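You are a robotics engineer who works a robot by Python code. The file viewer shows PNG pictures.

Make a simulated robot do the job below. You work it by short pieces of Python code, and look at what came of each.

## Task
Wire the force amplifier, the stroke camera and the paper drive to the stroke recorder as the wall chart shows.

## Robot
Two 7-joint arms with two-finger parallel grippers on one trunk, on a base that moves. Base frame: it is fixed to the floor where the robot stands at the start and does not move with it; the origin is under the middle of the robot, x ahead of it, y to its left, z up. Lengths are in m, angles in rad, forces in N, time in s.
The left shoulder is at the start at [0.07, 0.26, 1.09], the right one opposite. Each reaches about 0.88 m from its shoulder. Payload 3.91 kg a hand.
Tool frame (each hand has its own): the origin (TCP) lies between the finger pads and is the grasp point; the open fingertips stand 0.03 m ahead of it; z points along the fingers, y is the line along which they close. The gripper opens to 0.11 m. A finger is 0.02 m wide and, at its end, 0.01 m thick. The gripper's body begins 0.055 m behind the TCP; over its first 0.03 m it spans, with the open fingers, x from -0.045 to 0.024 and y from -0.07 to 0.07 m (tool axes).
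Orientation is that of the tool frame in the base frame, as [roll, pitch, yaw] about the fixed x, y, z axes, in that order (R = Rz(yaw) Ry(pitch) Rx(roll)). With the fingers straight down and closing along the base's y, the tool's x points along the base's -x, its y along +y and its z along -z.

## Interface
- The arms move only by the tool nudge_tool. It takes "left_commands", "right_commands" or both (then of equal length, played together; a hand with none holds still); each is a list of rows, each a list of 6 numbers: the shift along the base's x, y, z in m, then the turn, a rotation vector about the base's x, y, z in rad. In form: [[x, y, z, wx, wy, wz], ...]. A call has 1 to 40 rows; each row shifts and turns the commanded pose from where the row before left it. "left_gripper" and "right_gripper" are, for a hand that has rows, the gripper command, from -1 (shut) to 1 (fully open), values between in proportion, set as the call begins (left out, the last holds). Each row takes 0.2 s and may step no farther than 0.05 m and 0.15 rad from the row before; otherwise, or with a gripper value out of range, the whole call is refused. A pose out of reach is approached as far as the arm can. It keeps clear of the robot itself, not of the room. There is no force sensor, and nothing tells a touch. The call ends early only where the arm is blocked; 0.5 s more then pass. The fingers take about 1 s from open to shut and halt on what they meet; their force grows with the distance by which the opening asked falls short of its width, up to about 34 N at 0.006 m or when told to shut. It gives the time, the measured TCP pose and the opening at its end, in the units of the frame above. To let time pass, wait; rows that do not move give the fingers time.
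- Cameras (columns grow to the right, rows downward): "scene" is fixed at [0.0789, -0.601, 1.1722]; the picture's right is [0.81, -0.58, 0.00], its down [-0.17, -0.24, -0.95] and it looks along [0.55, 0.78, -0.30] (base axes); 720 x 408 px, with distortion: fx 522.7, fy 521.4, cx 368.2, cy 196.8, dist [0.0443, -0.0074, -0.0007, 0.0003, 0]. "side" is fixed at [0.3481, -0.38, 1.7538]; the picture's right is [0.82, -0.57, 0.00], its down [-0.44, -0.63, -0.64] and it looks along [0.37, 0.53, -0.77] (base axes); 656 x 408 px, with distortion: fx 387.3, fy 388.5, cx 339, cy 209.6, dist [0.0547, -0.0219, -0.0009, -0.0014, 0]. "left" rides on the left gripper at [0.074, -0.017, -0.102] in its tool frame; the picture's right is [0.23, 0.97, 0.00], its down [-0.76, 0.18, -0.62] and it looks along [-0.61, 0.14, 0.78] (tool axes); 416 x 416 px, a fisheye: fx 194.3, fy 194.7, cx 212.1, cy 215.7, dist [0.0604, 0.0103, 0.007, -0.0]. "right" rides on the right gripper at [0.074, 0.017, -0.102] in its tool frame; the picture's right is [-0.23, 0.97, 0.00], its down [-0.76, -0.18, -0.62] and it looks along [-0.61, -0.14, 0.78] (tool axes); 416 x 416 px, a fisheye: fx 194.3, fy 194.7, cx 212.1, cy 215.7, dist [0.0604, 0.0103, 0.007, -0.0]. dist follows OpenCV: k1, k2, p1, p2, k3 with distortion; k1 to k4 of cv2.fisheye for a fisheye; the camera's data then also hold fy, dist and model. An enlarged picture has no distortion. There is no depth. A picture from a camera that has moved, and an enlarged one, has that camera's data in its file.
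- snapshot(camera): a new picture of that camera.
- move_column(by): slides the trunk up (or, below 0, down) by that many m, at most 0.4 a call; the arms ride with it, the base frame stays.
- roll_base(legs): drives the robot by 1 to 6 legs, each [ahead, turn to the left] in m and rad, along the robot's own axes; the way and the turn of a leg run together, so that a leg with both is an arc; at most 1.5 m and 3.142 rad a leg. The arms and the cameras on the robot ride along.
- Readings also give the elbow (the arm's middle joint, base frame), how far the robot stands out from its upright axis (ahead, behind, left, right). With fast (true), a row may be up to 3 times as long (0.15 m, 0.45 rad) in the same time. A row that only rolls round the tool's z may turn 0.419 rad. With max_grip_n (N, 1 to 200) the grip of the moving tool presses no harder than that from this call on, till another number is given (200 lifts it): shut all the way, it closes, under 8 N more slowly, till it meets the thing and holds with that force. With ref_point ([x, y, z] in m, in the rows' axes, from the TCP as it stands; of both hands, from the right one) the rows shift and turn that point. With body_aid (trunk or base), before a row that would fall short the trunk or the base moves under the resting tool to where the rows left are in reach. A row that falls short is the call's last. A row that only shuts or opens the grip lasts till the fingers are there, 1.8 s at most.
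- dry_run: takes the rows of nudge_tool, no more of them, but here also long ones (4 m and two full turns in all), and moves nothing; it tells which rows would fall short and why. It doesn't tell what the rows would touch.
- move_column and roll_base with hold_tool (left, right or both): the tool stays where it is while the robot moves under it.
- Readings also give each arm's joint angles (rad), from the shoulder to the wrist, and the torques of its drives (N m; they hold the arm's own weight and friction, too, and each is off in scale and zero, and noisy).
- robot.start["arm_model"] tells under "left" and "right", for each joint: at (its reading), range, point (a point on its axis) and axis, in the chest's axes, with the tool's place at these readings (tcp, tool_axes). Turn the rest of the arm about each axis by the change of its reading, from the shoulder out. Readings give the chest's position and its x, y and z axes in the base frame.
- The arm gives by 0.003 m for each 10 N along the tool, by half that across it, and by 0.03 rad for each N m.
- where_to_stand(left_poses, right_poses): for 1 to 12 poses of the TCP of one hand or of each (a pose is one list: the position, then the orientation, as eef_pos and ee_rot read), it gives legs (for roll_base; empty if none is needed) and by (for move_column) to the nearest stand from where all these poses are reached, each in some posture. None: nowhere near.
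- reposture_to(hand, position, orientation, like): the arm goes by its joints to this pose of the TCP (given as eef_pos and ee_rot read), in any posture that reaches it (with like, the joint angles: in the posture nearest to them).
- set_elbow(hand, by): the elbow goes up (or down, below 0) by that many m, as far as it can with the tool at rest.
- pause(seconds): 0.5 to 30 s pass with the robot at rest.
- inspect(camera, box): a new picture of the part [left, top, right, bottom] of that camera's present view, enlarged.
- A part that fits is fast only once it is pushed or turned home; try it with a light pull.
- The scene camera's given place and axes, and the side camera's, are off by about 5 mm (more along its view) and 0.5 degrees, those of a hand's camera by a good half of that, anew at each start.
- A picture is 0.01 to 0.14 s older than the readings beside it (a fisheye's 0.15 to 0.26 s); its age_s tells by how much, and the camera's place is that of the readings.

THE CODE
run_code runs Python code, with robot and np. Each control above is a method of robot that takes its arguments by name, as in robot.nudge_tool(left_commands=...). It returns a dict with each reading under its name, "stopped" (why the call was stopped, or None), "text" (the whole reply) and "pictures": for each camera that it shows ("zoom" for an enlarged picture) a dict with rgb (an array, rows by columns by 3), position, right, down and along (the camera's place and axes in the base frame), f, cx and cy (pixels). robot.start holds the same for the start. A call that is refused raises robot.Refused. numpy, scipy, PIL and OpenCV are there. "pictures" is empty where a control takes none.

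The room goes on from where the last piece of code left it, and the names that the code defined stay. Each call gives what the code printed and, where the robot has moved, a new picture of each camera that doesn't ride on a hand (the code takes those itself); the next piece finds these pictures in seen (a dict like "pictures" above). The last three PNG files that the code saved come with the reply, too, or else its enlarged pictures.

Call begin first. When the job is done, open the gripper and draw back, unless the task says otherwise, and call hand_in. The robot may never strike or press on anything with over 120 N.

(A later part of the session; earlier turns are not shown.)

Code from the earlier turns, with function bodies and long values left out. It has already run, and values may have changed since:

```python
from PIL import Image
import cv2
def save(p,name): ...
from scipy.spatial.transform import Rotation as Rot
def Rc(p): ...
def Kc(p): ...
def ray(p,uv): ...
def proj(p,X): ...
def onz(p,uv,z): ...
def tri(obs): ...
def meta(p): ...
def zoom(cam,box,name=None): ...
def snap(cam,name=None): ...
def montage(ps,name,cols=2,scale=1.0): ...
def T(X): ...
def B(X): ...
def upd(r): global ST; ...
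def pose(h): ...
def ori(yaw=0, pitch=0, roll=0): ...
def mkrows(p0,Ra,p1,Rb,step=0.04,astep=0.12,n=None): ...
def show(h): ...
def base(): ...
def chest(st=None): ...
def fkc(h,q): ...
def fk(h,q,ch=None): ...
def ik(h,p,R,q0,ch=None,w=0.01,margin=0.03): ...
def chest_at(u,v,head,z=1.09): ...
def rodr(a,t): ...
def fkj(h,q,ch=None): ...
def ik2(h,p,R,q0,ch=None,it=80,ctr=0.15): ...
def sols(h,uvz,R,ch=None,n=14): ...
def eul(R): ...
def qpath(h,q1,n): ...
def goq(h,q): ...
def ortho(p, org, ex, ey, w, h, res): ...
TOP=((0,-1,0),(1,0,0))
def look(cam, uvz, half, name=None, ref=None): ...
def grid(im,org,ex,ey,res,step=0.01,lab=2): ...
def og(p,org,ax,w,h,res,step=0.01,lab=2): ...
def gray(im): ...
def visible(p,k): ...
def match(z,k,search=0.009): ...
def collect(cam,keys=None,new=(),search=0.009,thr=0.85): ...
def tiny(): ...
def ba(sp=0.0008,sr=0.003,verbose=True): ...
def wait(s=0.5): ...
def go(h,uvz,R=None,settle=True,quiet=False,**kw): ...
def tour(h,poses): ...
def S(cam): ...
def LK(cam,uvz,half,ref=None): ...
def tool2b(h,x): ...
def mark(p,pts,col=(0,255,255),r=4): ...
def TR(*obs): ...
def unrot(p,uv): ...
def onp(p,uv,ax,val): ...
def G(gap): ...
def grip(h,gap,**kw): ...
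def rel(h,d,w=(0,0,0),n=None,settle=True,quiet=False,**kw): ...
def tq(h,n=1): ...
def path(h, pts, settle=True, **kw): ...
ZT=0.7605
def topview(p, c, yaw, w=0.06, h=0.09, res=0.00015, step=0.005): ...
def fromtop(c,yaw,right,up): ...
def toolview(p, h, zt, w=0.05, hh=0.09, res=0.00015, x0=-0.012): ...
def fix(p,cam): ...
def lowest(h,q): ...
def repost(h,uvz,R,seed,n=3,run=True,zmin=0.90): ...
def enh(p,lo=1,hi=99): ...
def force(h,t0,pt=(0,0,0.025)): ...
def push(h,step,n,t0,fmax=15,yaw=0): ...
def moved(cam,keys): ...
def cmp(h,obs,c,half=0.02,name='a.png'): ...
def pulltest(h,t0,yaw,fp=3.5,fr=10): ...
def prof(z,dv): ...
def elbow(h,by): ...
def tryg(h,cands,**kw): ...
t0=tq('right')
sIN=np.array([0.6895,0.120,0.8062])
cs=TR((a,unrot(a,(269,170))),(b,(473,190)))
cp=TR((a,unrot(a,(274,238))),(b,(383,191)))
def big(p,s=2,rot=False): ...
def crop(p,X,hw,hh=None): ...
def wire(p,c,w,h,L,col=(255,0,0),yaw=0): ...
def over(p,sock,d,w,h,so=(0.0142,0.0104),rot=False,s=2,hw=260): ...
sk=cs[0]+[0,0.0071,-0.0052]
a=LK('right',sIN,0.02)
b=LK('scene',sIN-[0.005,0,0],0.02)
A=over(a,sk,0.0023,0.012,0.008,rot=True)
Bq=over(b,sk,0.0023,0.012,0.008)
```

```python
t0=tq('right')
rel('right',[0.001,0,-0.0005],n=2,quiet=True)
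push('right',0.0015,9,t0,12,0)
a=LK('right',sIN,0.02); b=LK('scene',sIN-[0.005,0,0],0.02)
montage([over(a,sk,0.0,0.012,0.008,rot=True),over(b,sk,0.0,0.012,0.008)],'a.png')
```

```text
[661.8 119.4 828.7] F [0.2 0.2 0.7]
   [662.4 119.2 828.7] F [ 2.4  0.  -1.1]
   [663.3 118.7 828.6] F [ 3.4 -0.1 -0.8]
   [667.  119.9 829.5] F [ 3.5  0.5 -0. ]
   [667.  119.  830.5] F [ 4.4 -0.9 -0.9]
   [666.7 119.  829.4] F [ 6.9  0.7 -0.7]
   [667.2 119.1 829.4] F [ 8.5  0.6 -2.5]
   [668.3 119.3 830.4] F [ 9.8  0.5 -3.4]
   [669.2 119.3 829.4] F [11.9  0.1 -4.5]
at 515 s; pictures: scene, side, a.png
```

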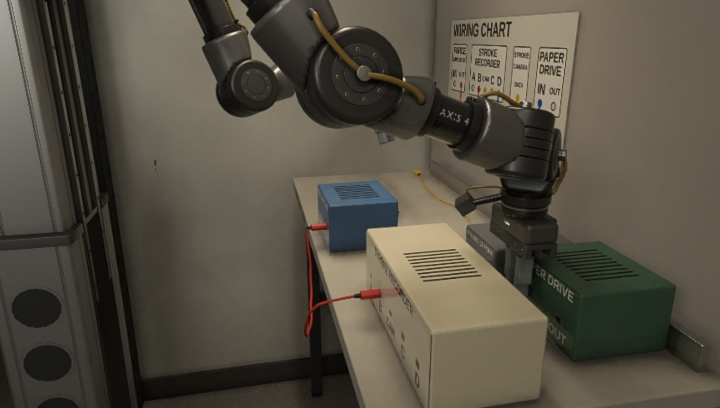

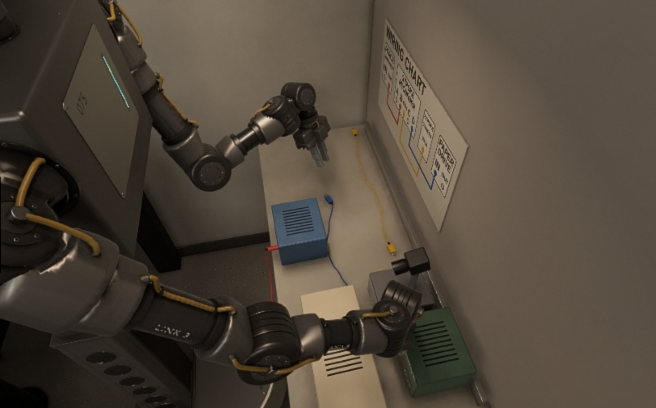

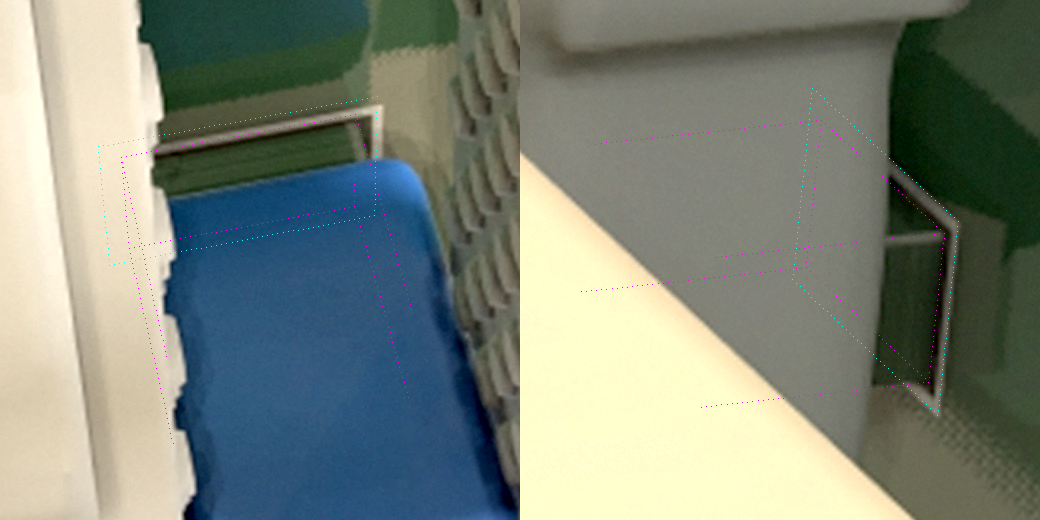

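```python
rel('right',[0,0,0.0005],quiet=True)
push('right',0.0012,10,t0,20,0)
a=LK('right',sIN,0.02); b=LK('scene',sIN-[0.005,0,0],0.02)
montage([over(a,sk,0.0,0.012,0.008,rot=True),over(b,sk,0.0,0.012,0.008)],'a.png')
```

```text
[672.3 118.6 830.6] F [ 9.1  0.2 -1.2]
   [673.5 119.7 829.7] F [ 8.8  0.  -1.8]
   [673.5 119.7 829.7] F [ 9.6  0.7 -1.7]
   [673.7 119.6 829.8] F [15.3  1.3 -3.1]
   [673.7 119.6 829.8] F [17.6  0.7 -3.4]
   [673.8 119.6 829.9] F [19.3  0.5 -4.4]
   [674.3 120.5 830.3] F [21.2  1.1 -4.6]
at 524 s; pictures: scene, side, a.png
```

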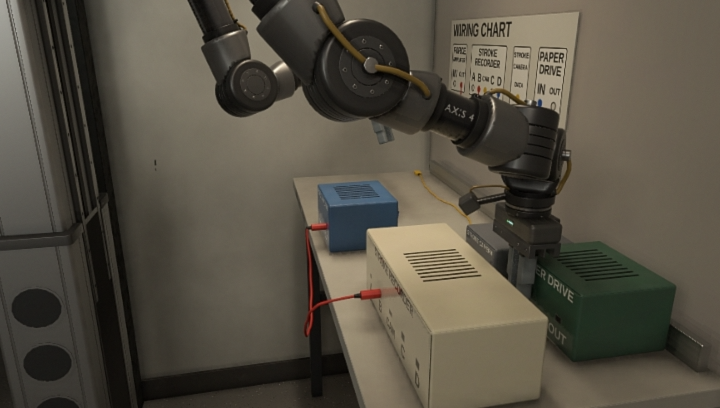

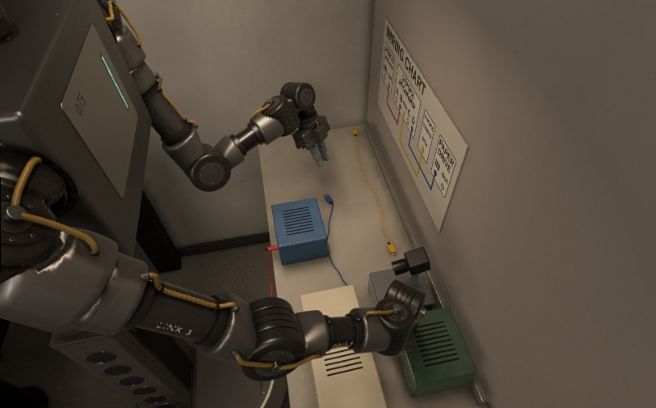

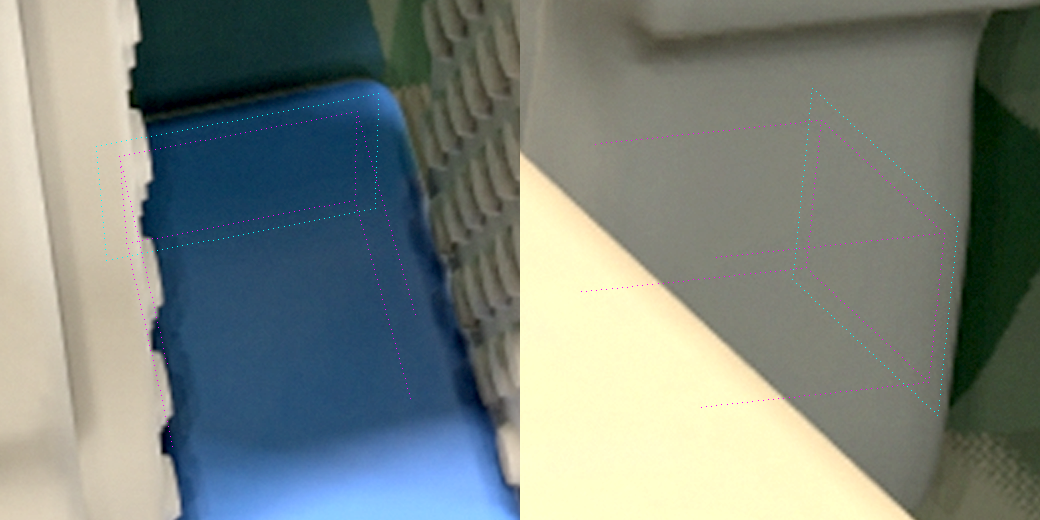

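```python
pulltest('right',t0,0)
grip('right',0.032)
rel('right',[-0.003,0,0.03],n=3,quiet=True)
go('right',[0.65,0.12,0.915],ori(0,5),step=0.02)
b=LK('scene',sIN-[0.015,0,0],0.03); a=LK('right',sIN-[0.02,0,0],0.06); z2=LK('side',[0.6,0.45,ZT],0.25)
montage([enh(b,0.5,80),np.rot90(a['rgb'],2),z2],'a.png',cols=2)
```

```text
pull -4.2 moved mm -0.5 cmd 13
reseat 11.9 -0.2
relax [ 3.3  2.4 -0.6] -0.4
right gap 0.0319
right uvz [0.6516 0.1186 0.9141] zyx [0.1751 0.148  4.9275] gap 0.0319 q [0.429, -0.031, 0.197, 1.283, -1.14, -1.674, 0.963] elbow [0.3602 0.0902 1.0965] t 549.1
at 549 s; pictures: scene, side, a.png
```

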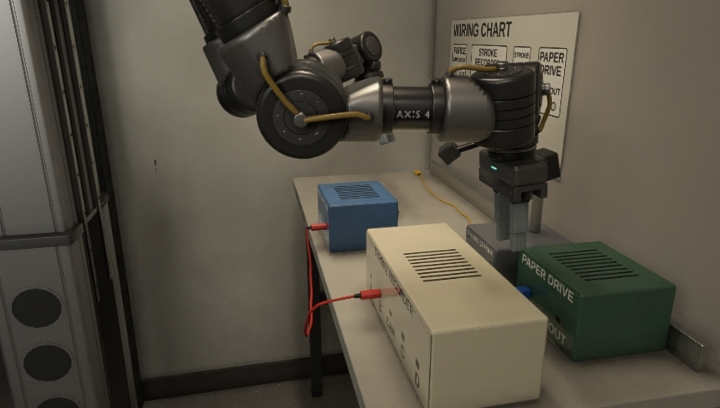

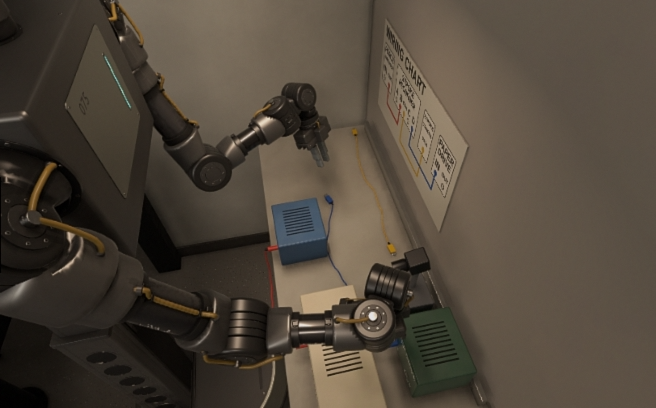

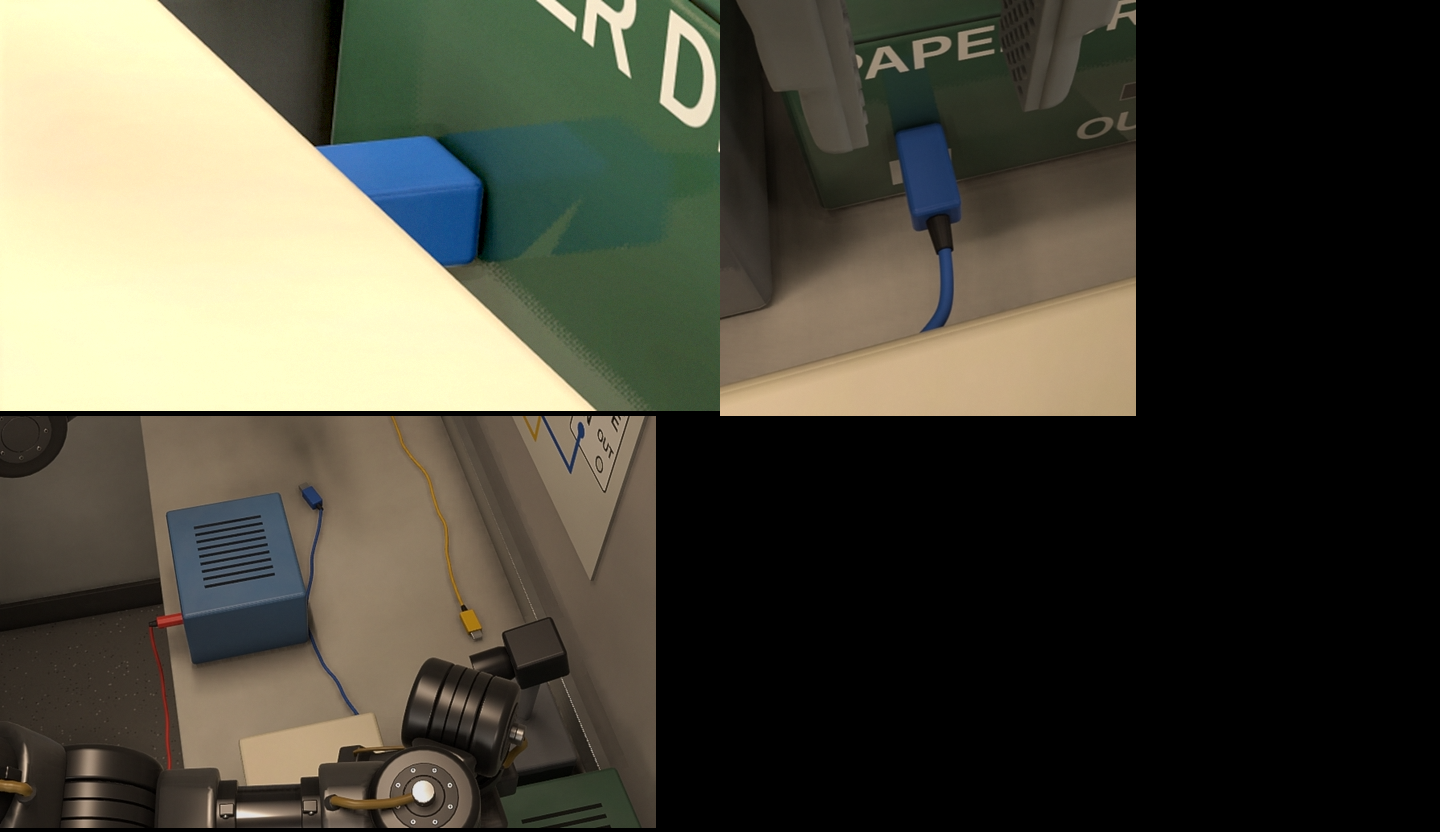

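```python
pl=S('left'); z=LK('left',[0.605,0.64,ZT],0.08,pl); z2=LK('side',[0.605,0.64,ZT],0.08)
montage([og(z,[0.605,0.63,ZT+0.012],TOP,0.14,0.12,0.0003),og(z2,[0.605,0.63,ZT+0.012],TOP,0.14,0.12,0.0003)],'a.png')
tryg('right',[([0.52,0.12,0.93],ori(0,15))])
for hd in [30,35,40,45]:
    ch=chest_at(0.107,0.346,hd,1.37)
    print(hd,[(q.round(2),round(m,2)) for q,m in sols('right',[0.605,0.64,0.792],ori(110,0),ch,10)[:2]])
```

```text
right uvz [0.5177 0.1218 0.9305] zyx [ 0.2532 -0.0881 15.0688] gap 0.0319 q [-0.094, -0.038, 0.03, 1.993, -0.436, -1.639, 0.394] elbow [0.1714 0.0987 1.0481] t 552.8
30 []
35 [(array([ 0.72, -0.18, -0.44,  0.52, -0.47, -1.21, -0.42]), np.float64(0.22))]
40 [(array([ 0.76, -0.05, -0.59,  0.56, -0.87, -1.09,  0.07]), np.float64(0.35)), (array([ 1.01, -0.31,  1.31,  0.06,  1.04, -0.09, -2.45]), np.float64(0.03))]
45 [(array([ 1.05,  0.09, -1.72,  0.7 , -1.05, -0.18,  1.04]), np.float64(0.42)), (array([ 0.47, -0.15, -0.2 ,  0.96,  0.34, -1.44, -1.22]), np.float64(0.25))]
at 553 s; pictures: scene, side, a.png
```

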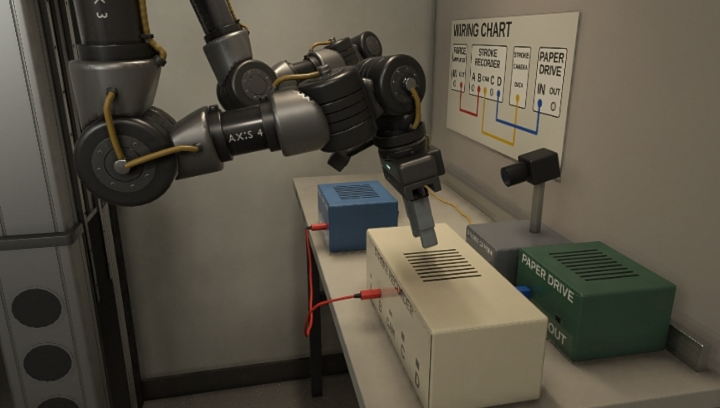

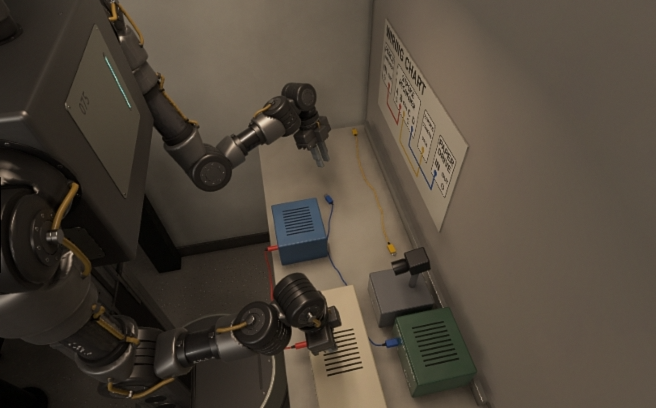

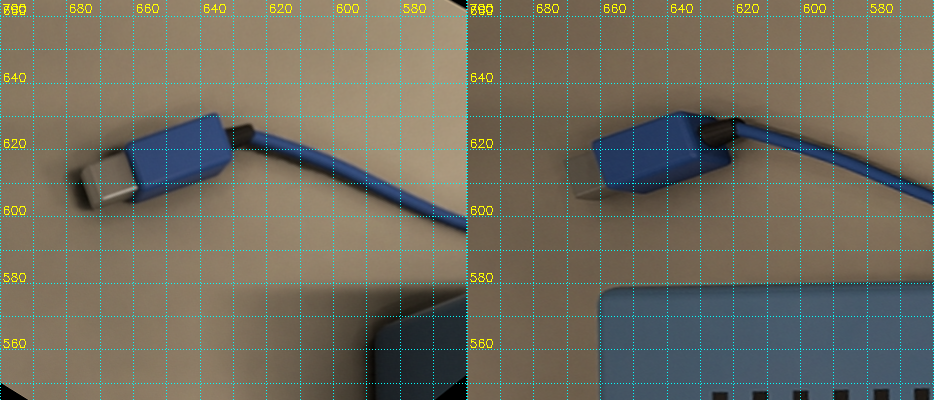

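```python
r=upd(robot.roll_base(legs=[[0,float(np.radians(45))]])); wait(); base(); show('left'); show('right')
moved('right',['a1','a2','a3','a4'])
tryg('right',[([0.61,0.63,0.91],ori(100,5))],grip=G(0.036))
go('right',[0.6185,0.6465,0.865],ori(109,0),step=0.02)
r=upd(robot.move_column(by=-0.04)); wait(); base(); show('right')
c=[0.6185,0.6465,ZT+0.012]
z=LK('right',c,0.045)
montage([topview(z,c,109,h=0.07),S('right')],'a.png',cols=2)
go('right',[0.6185,0.6465,0.791],ori(109,0),dry=True)
```

```text
base uv [0.1031 0.3438] head 45.517241348641356 stands [0.542, 0.284, 0.42, 0.323] chest z 1.4239
left uvz [0.2297 0.9185 0.9586] zyx [ 0.264  -0.1935 19.939 ] gap 0.0191 q [0.26, -0.178, 0.447, 1.756, 0.253, -1.803, -1.452] elbow [0.0907 0.6248 1.0683] t 555.9
right uvz [0.5543 0.4794 0.9304] zyx [45.5424 -0.0328 15.0688] gap 0.0319 q [-0.096, -0.04, 0.031, 1.993, -0.436, -1.637, 0.393] elbow [0.3255 0.2211 1.0466] t 555.9
a1 [-0.1  0.6  0. ] 0.99; a2 [-0.   0.7  0. ] 0.98; a3 [-0.   0.6  0. ] 0.99; a4 [-0.1  0.6  0. ] 0.98; 
right uvz [0.6104 0.6313 0.9096] zyx [99.7446 -0.0909  5.2712] gap 0.0355 q [0.429, -0.099, 0.04, 1.241, -0.681, -1.627, -0.265] elbow [0.4411 0.3706 1.0949] t 559.4
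right uvz [0.6178 0.647  0.8651] zyx [109.2068   0.1485  -0.    ] gap 0.0355 q [0.562, -0.028, -0.187, 0.902, -0.614, -1.438, -0.328] elbow [0.4843 0.3848 1.1209] t 561.5
base uv [0.1031 0.3438] head 45.517241348641356 stands [0.637, 0.284, 0.42, 0.323] chest z 1.3863
right uvz [0.6177 0.6482 0.8247] zyx [109.2068   0.1485  -0.    ] gap 0.0355 q [0.562, -0.026, -0.185, 0.904, -0.62, -1.438, -0.323] elbow [0.4854 0.3867 1.0824] t 563.1
right [0.6185, 0.6465, 0.791] every row is in reach
at 563 s; pictures: scene, side, a.png
```

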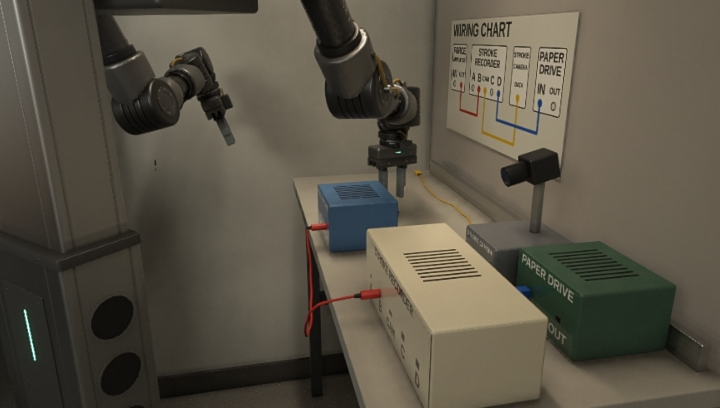

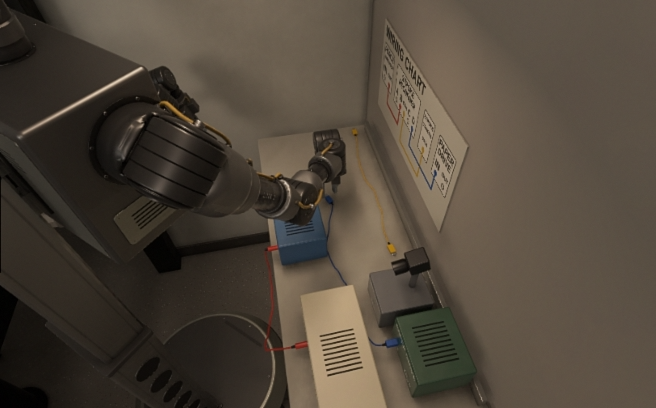

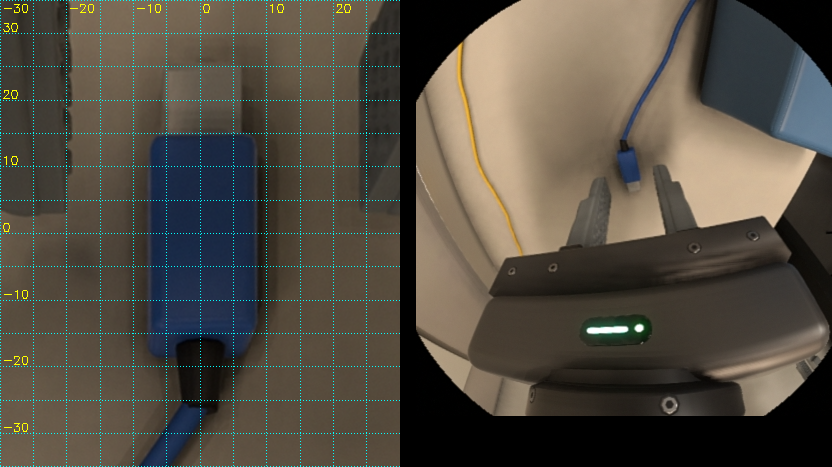

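```python
g=fromtop(c,109,0.3,-1.5)
t0=tq('right')
go('right',[g[0],g[1],0.803],ori(108.7,0),step=0.01); print(force('right',t0))
go('right',[g[0],g[1],0.7917],ori(108.7,0),step=0.006); print(force('right',t0))
grip('right',0,max_grip_n=200)
za=LK('right',tool2b('right',[-0.005,0,0.02]),0.035)
rel('right',[0,0,0.075],n=6)
r=upd(robot.move_column(by=0.038)); wait(); base(); show('right')
zb=LK('right',tool2b('right',[-0.005,0,0.02]),0.035)
tryg('right',[([0.575,0.49,0.93],ori(50,12)),([0.575,0.49,0.93],ori(70,12))],step=0.02,astep=0.08)
z1=LK('side',[0.58,0.3,0.8],0.3)
r=upd(robot.roll_base(legs=[[0,float(np.radians(-22))]])); wait(); base(); show('right')
z2=LK('side',[0.58,0.3,0.8],0.3)
montage([toolview(zb,'right',0.0185,hh=0.06,x0=-0.005),z1,z2],'a.png',cols=3)
```

```text
right uvz [0.6197 0.6437 0.8043] zyx [108.6924  -0.2058  -0.3438] gap 0.0355 q [0.576, -0.012, -0.25, 0.819, -0.562, -1.349, -0.333] elbow [0.4931 0.3849 1.0835] t 564.8
[ 0.3895  0.5257 -0.08  ]
right uvz [0.6189 0.646  0.791 ] zyx [108.6333   0.2631  -0.1146] gap 0.0355 q [0.597, -0.014, -0.272, 0.74, -0.529, -1.288, -0.354] elbow [0.494  0.389  1.0883] t 566.3
[ 0.2205  0.0687 -0.765 ]
right gap 0.0149
right uvz [0.6182 0.6453 0.8661] zyx [108.6916   0.1485   0.1719] gap 0.0149 q [0.538, -0.066, -0.059, 1.059, -0.71, -1.609, -0.307] elbow [0.4719 0.3876 1.0757] t 570.0
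base uv [0.1031 0.3438] head 45.517241348641356 stands [0.637, 0.284, 0.42, 0.323] chest z 1.4226
right uvz [0.6192 0.6449 0.9033] zyx [108.6916   0.1485   0.1719] gap 0.0149 q [0.536, -0.068, -0.052, 1.065, -0.723, -1.614, -0.3] elbow [0.4751 0.3876 1.111 ] t 571.6
right uvz [0.5761 0.4896 0.9309] zyx [50.1613 -0.1453 11.9749] gap 0.0149 q [-0.003, -0.11, 0.141, 1.918, -0.471, -1.71, 0.225] elbow [0.3321 0.2582 1.0479] t 575.5
base uv [0.1029 0.3452] head 23.343774677078496 stands [0.542, 0.284, 0.42, 0.323] chest z 1.4216
right uvz [0.596  0.3026 0.9297] zyx [27.5412 -0.0892 12.0894] gap 0.0149 q [-0.007, -0.106, 0.136, 1.92, -0.468, -1.705, 0.237] elbow [0.2815 0.177  1.0461] t 578.0
at 578 s; pictures: scene, side, a.png
```

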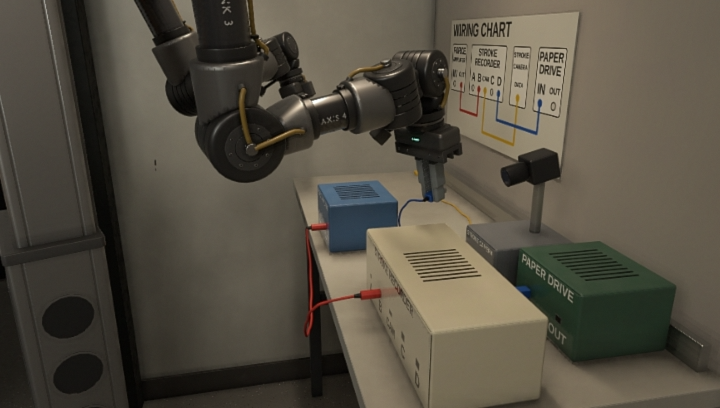

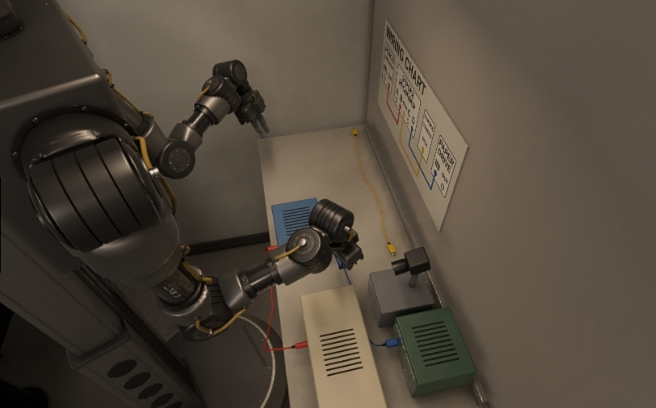

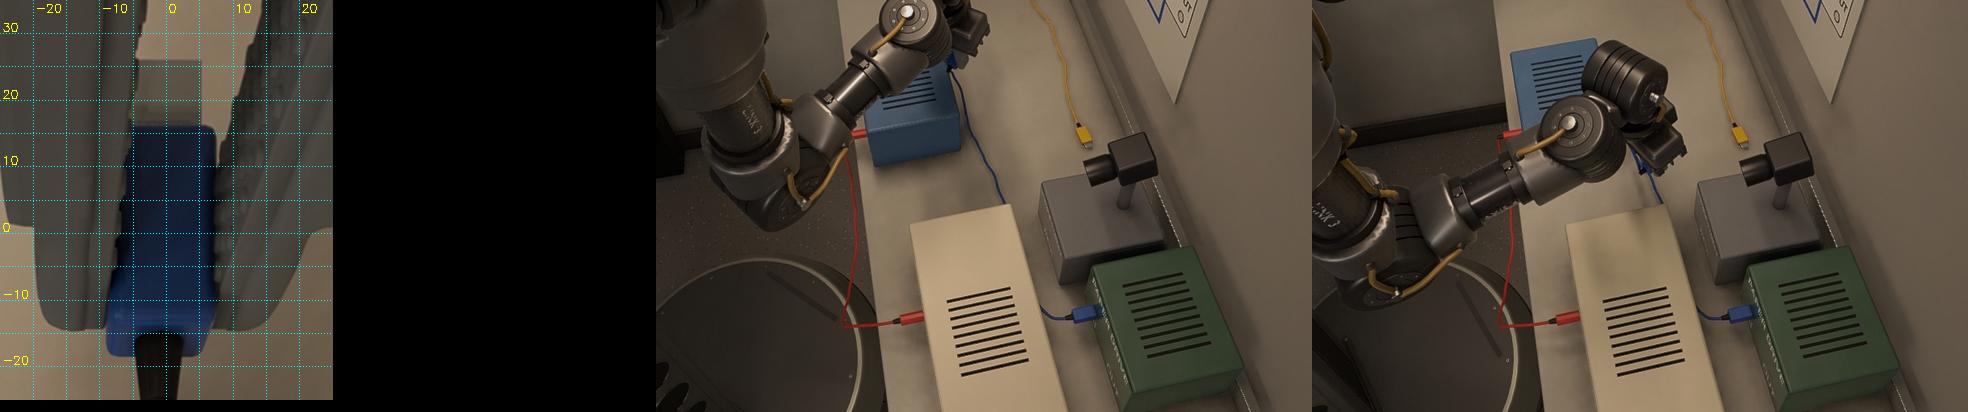

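```python
r=upd(robot.roll_base(legs=[[0,float(np.radians(-23.2))]])); wait(); base(); show('right')
z1=LK('side',[0.58,0.2,0.8],0.25)
tryg('right',[([0.55,-0.08,0.92],ori(0,12)),([0.55,-0.08,0.92],ori(10,12))],step=0.02,astep=0.08)
z2=LK('side',[0.58,0.15,0.8],0.25)
montage([z1,z2],'a.png',cols=2)
```

```text
base uv [0.103  0.3436] head -0.14749492328525932 stands [0.542, 0.284, 0.42, 0.323] chest z 1.4222
right uvz [0.5388 0.1092 0.9304] zyx [ 4.2113 -0.0892 12.0321] gap 0.0149 q [-0.007, -0.106, 0.138, 1.92, -0.468, -1.703, 0.236] elbow [0.2007 0.1191 1.0451] t 580.3
right uvz [ 0.5501 -0.0801  0.9193] zyx [-0.1215 -0.2574 11.9749] gap 0.0149 q [0.178, -0.082, 0.714, 1.747, -0.431, -1.676, -0.286] elbow [0.2649 0.0967 1.0532] t 583.9
at 584 s; pictures: scene, side, a.png
```

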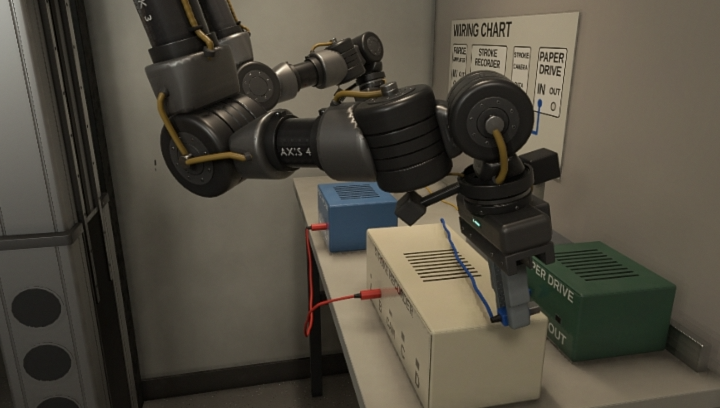

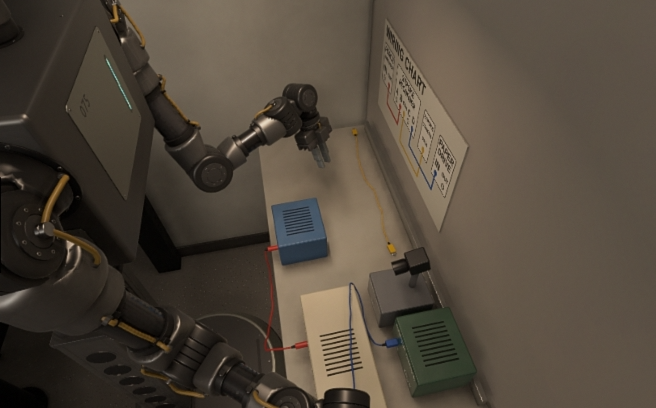

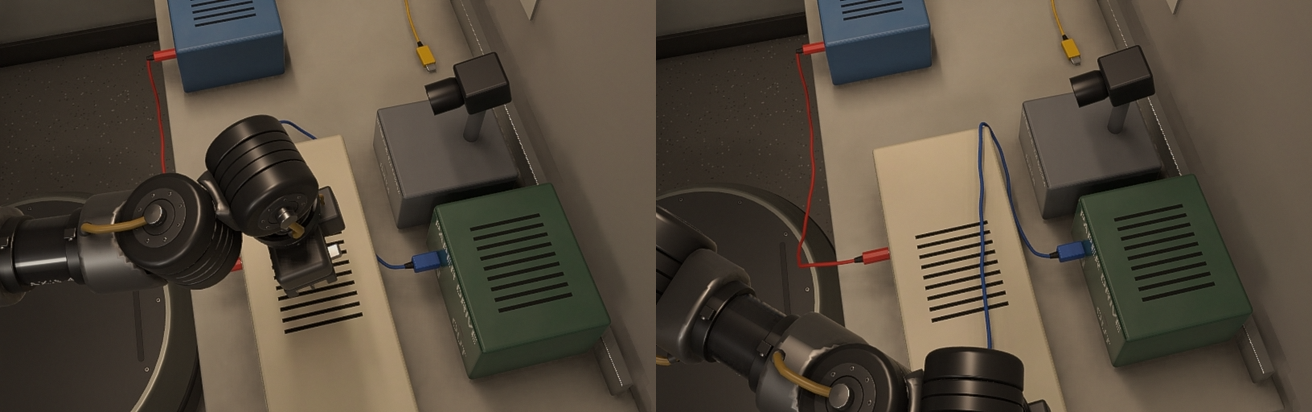

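```python
t0=tq('right')
tryg('right',[([0.68,-0.06,0.95],ori(0,20)),([0.67,-0.06,0.93],ori(0,15))],step=0.015,astep=0.08)
z1=LK('side',[0.6,0.15,0.85],0.16); z2=LK('scene',[0.6,0.15,0.87],0.12)
montage([z1,z2],'a.png',cols=2)
```

```text
right uvz [ 0.6787 -0.0613  0.9503] zyx [ 0.0594  0.0319 20.1681] gap 0.0149 q [0.367, 0.031, 0.489, 1.484, -0.344, -1.508, -0.147] elbow [0.3353 0.0587 1.0788] t 586.8
at 587 s; pictures: scene, side, a.png
```

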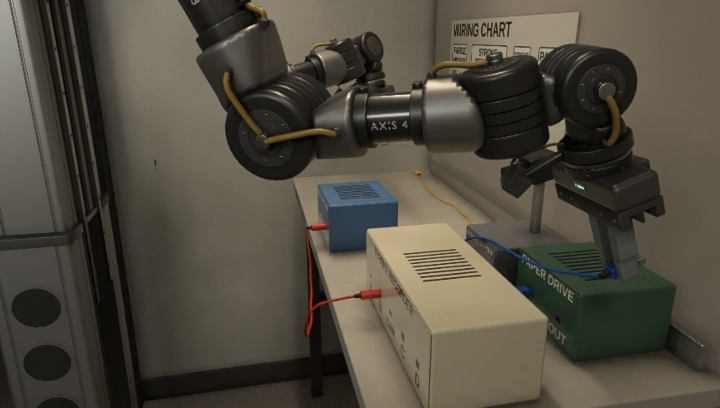

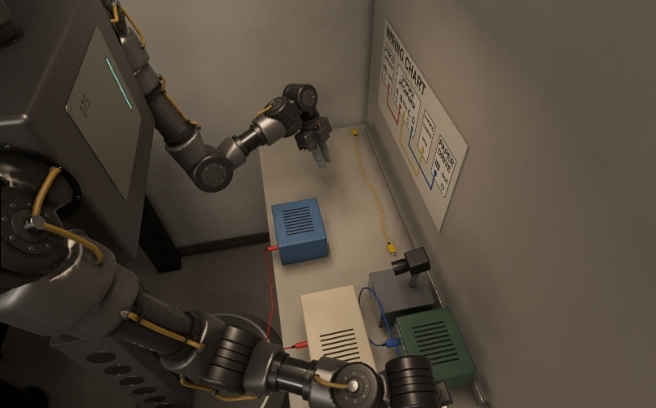

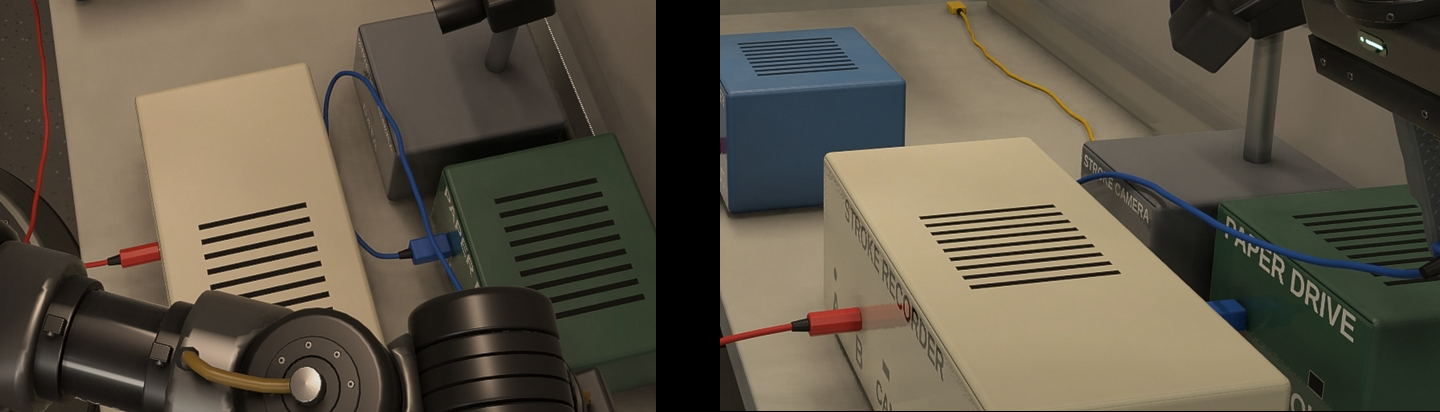

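```python
pr=S('right')
Image.fromarray(cv2.resize(pr['rgb'].astype(np.uint8),None,fx=2,fy=2,interpolation=cv2.INTER_CUBIC)).save('a.png')
p0=robot.start['pictures'].get('right')
print(T(pr['position']))
for v in [-0.3,-0.4,-0.5,-0.6,-0.7]: print(v,(proj(pr,B([0.86,v,0.9]))*2).round(),(proj(pr,B([0.86,v,0.0]))*2).round())
```

```text
[ 0.5747 -0.0459  1.0246]
-0.3 [222. 516.] [318. 156.]
-0.4 [153. 524.] [282. 169.]
-0.5 [100. 529.] [248. 182.]
-0.6 [ 59. 533.] [216. 196.]
-0.7 [ 26. 536.] [188. 210.]
at 587 s; pictures: a.png
```

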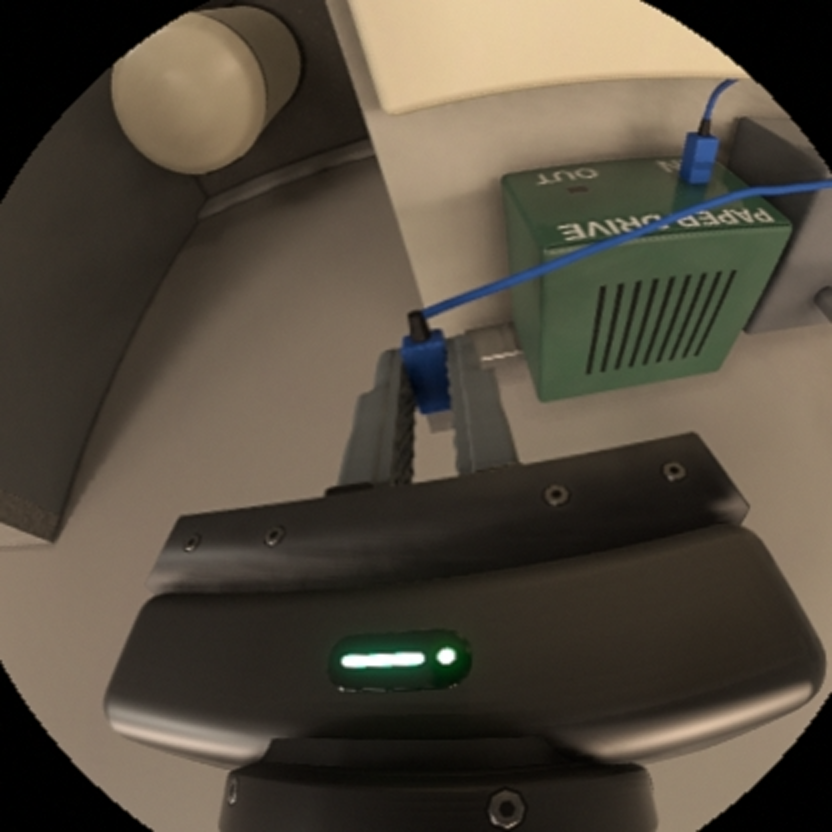

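```python
tryg('right',[([0.66,-0.20,0.93],ori(0,20))],step=0.015,astep=0.08)
tryg('right',[([0.63,-0.26,0.88],ori(0,15))],step=0.015,astep=0.08)
z1=LK('side',[0.6,0.0,0.85],0.25)
tryg('right',[([0.45,-0.21,0.86],ori(0,5))],step=0.015,astep=0.08)
z2=LK('side',[0.6,0.0,0.85],0.25)
montage([z1,z2,S('right')],'a.png',cols=3)
```

```text
right uvz [ 0.6613 -0.2005  0.9304] zyx [ 0.0594  0.0319 20.1681] gap 0.0149 q [0.456, 0.199, 0.771, 1.213, -0.45, -1.41, -0.344] elbow [ 0.3542 -0.0102  1.1056] t 590.0
right uvz [ 0.6298 -0.2594  0.8802] zyx [ 0.1729  0.2542 14.9543] gap 0.0149 q [0.463, 0.358, 0.747, 0.901, -0.414, -1.271, -0.41] elbow [ 0.3479 -0.0689  1.1233] t 592.5
right uvz [ 0.451  -0.2089  0.8576] zyx [ 0.0351 -0.148   4.8702] gap 0.0149 q [0.155, 0.084, 1.049, 1.491, -0.618, -1.602, -0.436] elbow [0.2478 0.0261 1.055 ] t 596.1
at 596 s; pictures: scene, side, a.png
```

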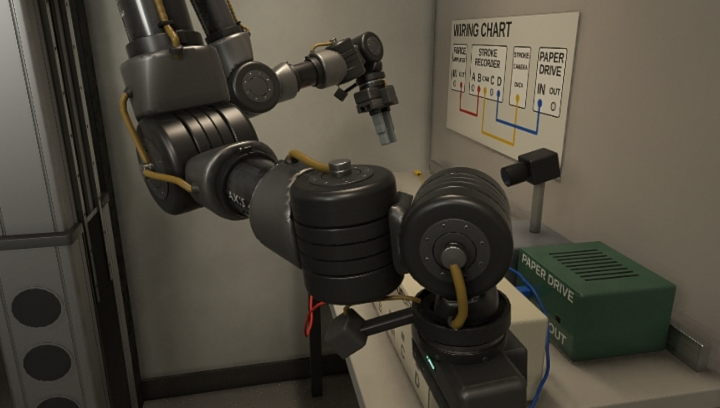

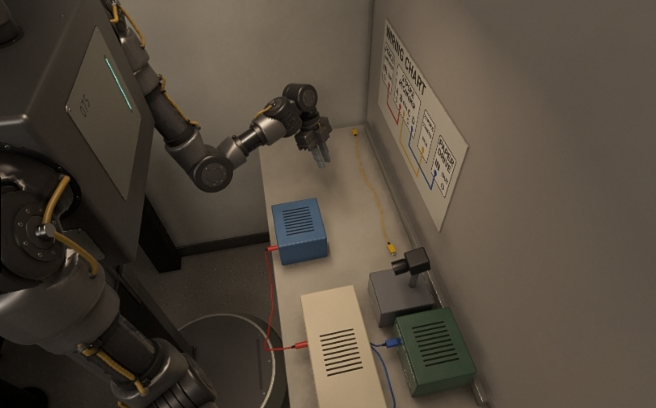

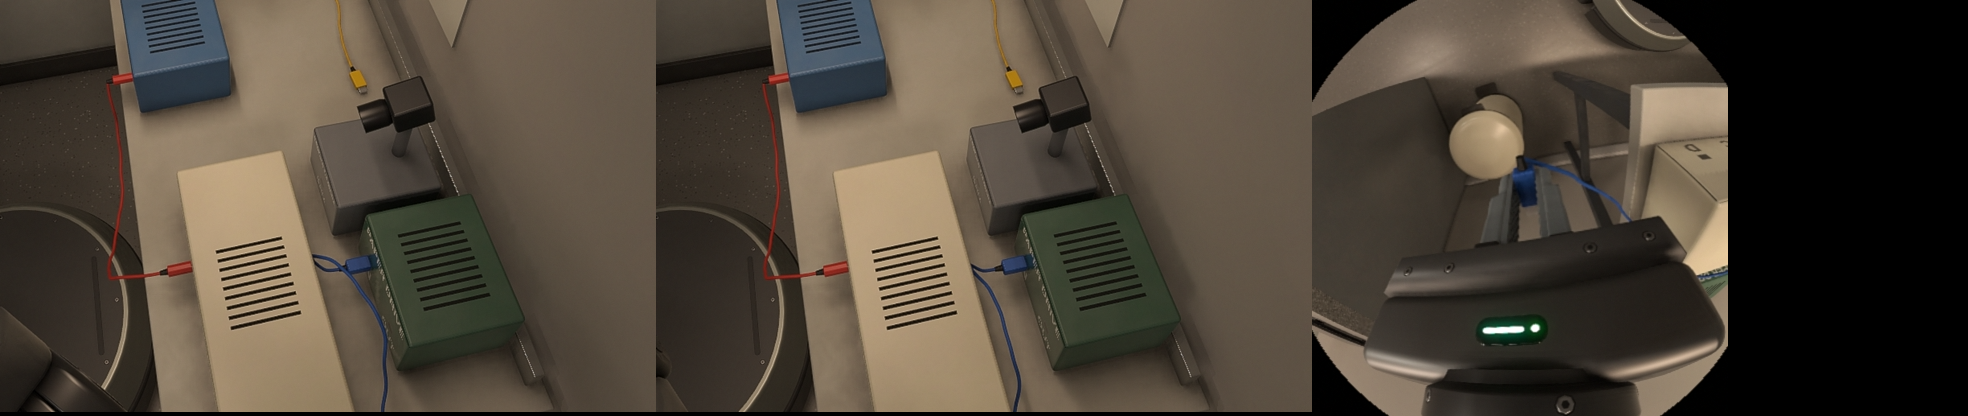

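```python
tryg('right',[([0.41,-0.12,0.86],ori(0,5))],step=0.015,astep=0.08)
tryg('right',[([0.405,-0.018,0.86],ori(0.4,3))],step=0.015,astep=0.08)
z2=LK('scene',[0.47,-0.04,0.82],0.12)
montage([z2,np.rot90(S('right')['rgb'],2)],'a.png',cols=2)
```

```text
right uvz [ 0.41   -0.1209  0.86  ] zyx [ 0.0351 -0.148   4.8702] gap 0.0149 q [0.052, -0.152, 1.058, 1.78, -0.644, -1.646, -0.424] elbow [0.2075 0.1136 1.0465] t 598.6
right uvz [ 0.4054 -0.0176  0.8612] zyx [ 0.157  -0.0911  3.3232] gap 0.0149 q [-0.236, -0.122, 0.407, 1.943, 0.113, -1.627, -0.539] elbow [0.1147 0.1155 1.05  ] t 601.9
at 602 s; pictures: scene, side, a.png
```

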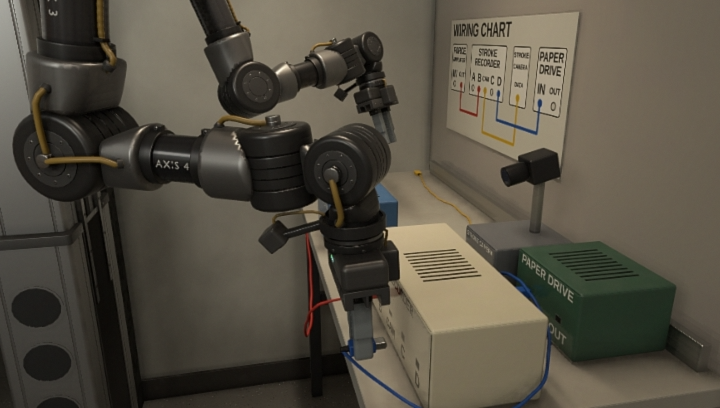

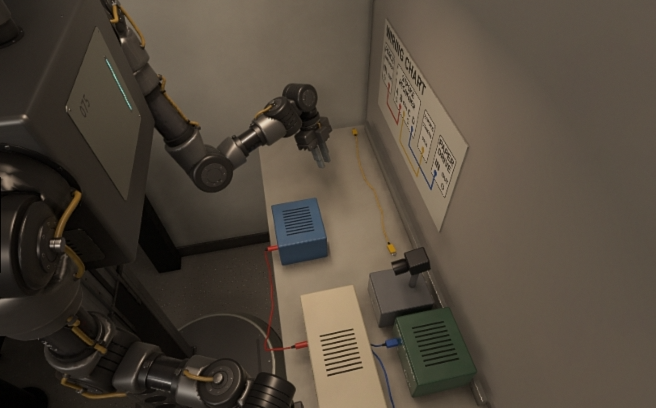

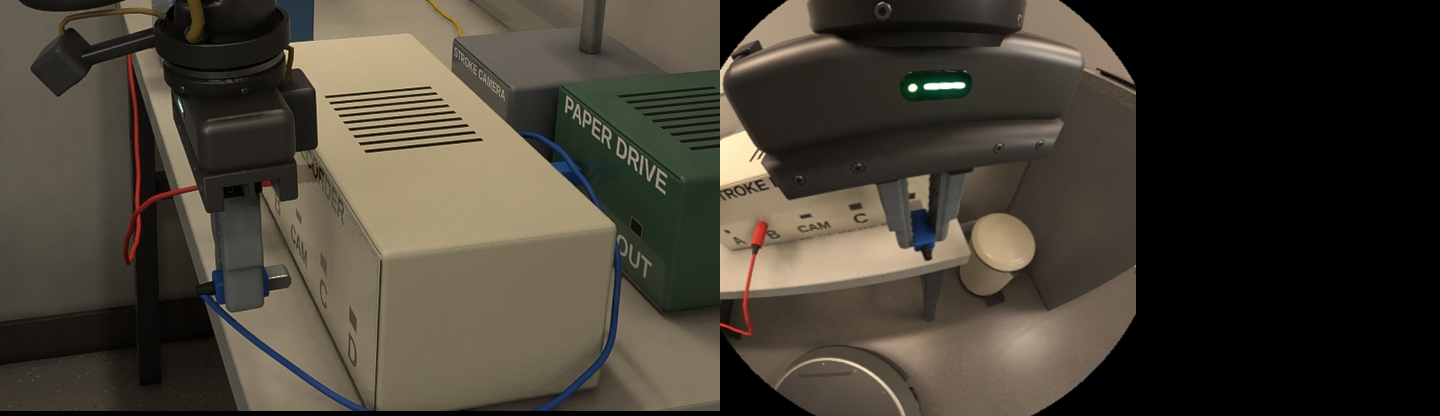

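```python
go('right',[0.42,-0.018,0.831],ori(0.4,0),step=0.012)
go('right',[0.436,-0.018,0.830],ori(0.4,0),step=0.008)
sD=np.array([0.473,-0.0180,0.806])
a=LK('right',sD,0.02); b=LK('scene',sD-[0.005,0,0],0.018)
A=over(a,sD,0.008,0.012,0.008,rot=True); Bq=over(b,sD,0.008,0.012,0.008)
montage([A,Bq],'a.png')
```

```text
right uvz [ 0.4184 -0.018   0.8311] zyx [ 0.3912  0.0913 -0.1719] gap 0.0149 q [-0.187, -0.068, 0.356, 1.792, 0.117, -1.597, -0.487] elbow [0.1315 0.1011 1.0471] t 603.5
right uvz [ 0.4364 -0.0178  0.8305] zyx [ 0.3912  0.0913 -0.1719] gap 0.0149 q [-0.147, -0.049, 0.333, 1.752, 0.12, -1.6, -0.464] elbow [0.148  0.0925 1.0431] t 605.0
at 605 s; pictures: scene, side, a.png
```

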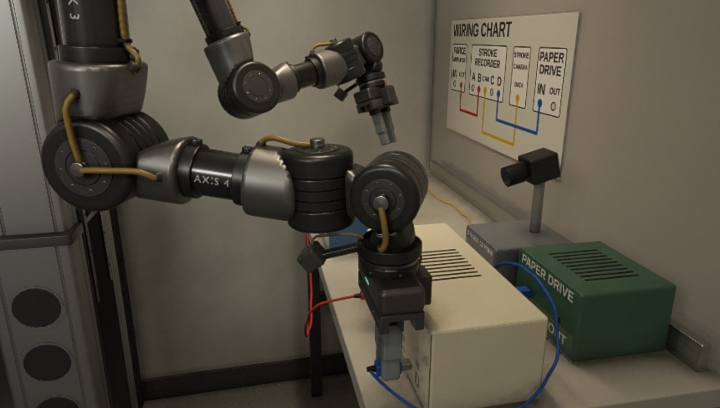

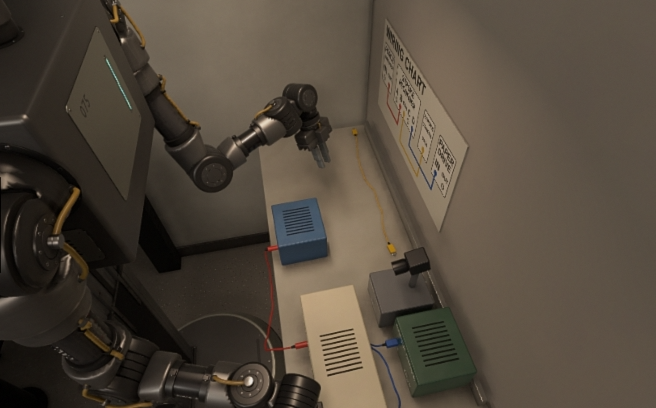

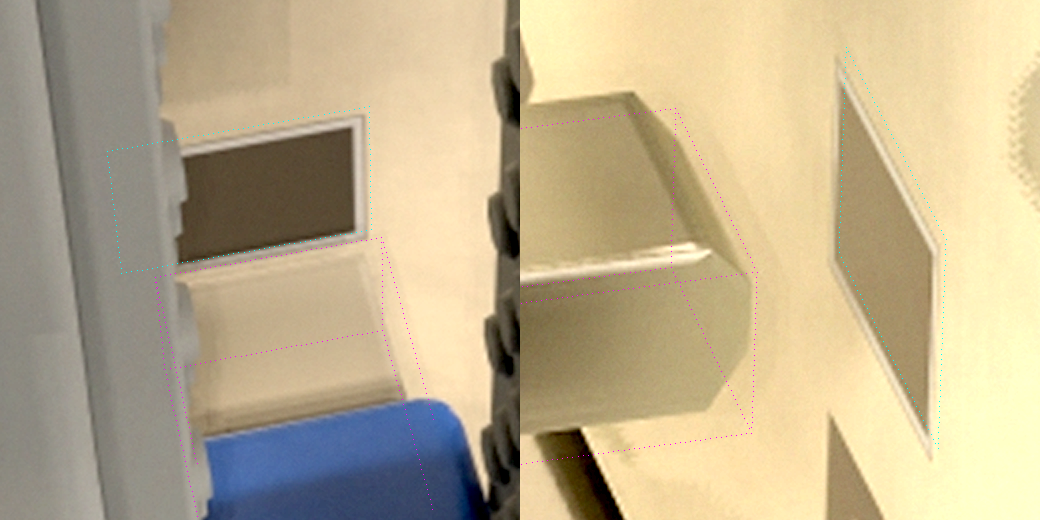

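```python
rel('right',[0.006,0,-0.0014],n=3)
sD=np.array([0.4727,-0.0179,0.8058])
a=LK('right',sD,0.02); b=LK('scene',sD-[0.005,0,0],0.018)
A=over(a,sD,0.002,0.012,0.008,rot=True); Bq=over(b,sD,0.002,0.012,0.008)
montage([A,Bq],'a.png')
```

```text
right uvz [ 0.4437 -0.0185  0.8283] zyx [ 0.3912  0.0913 -0.1719] gap 0.0149 q [-0.133, -0.044, 0.328, 1.733, 0.12, -1.595, -0.461] elbow [0.1536 0.09   1.0427] t 606.6
at 607 s; pictures: scene, side, a.png
```

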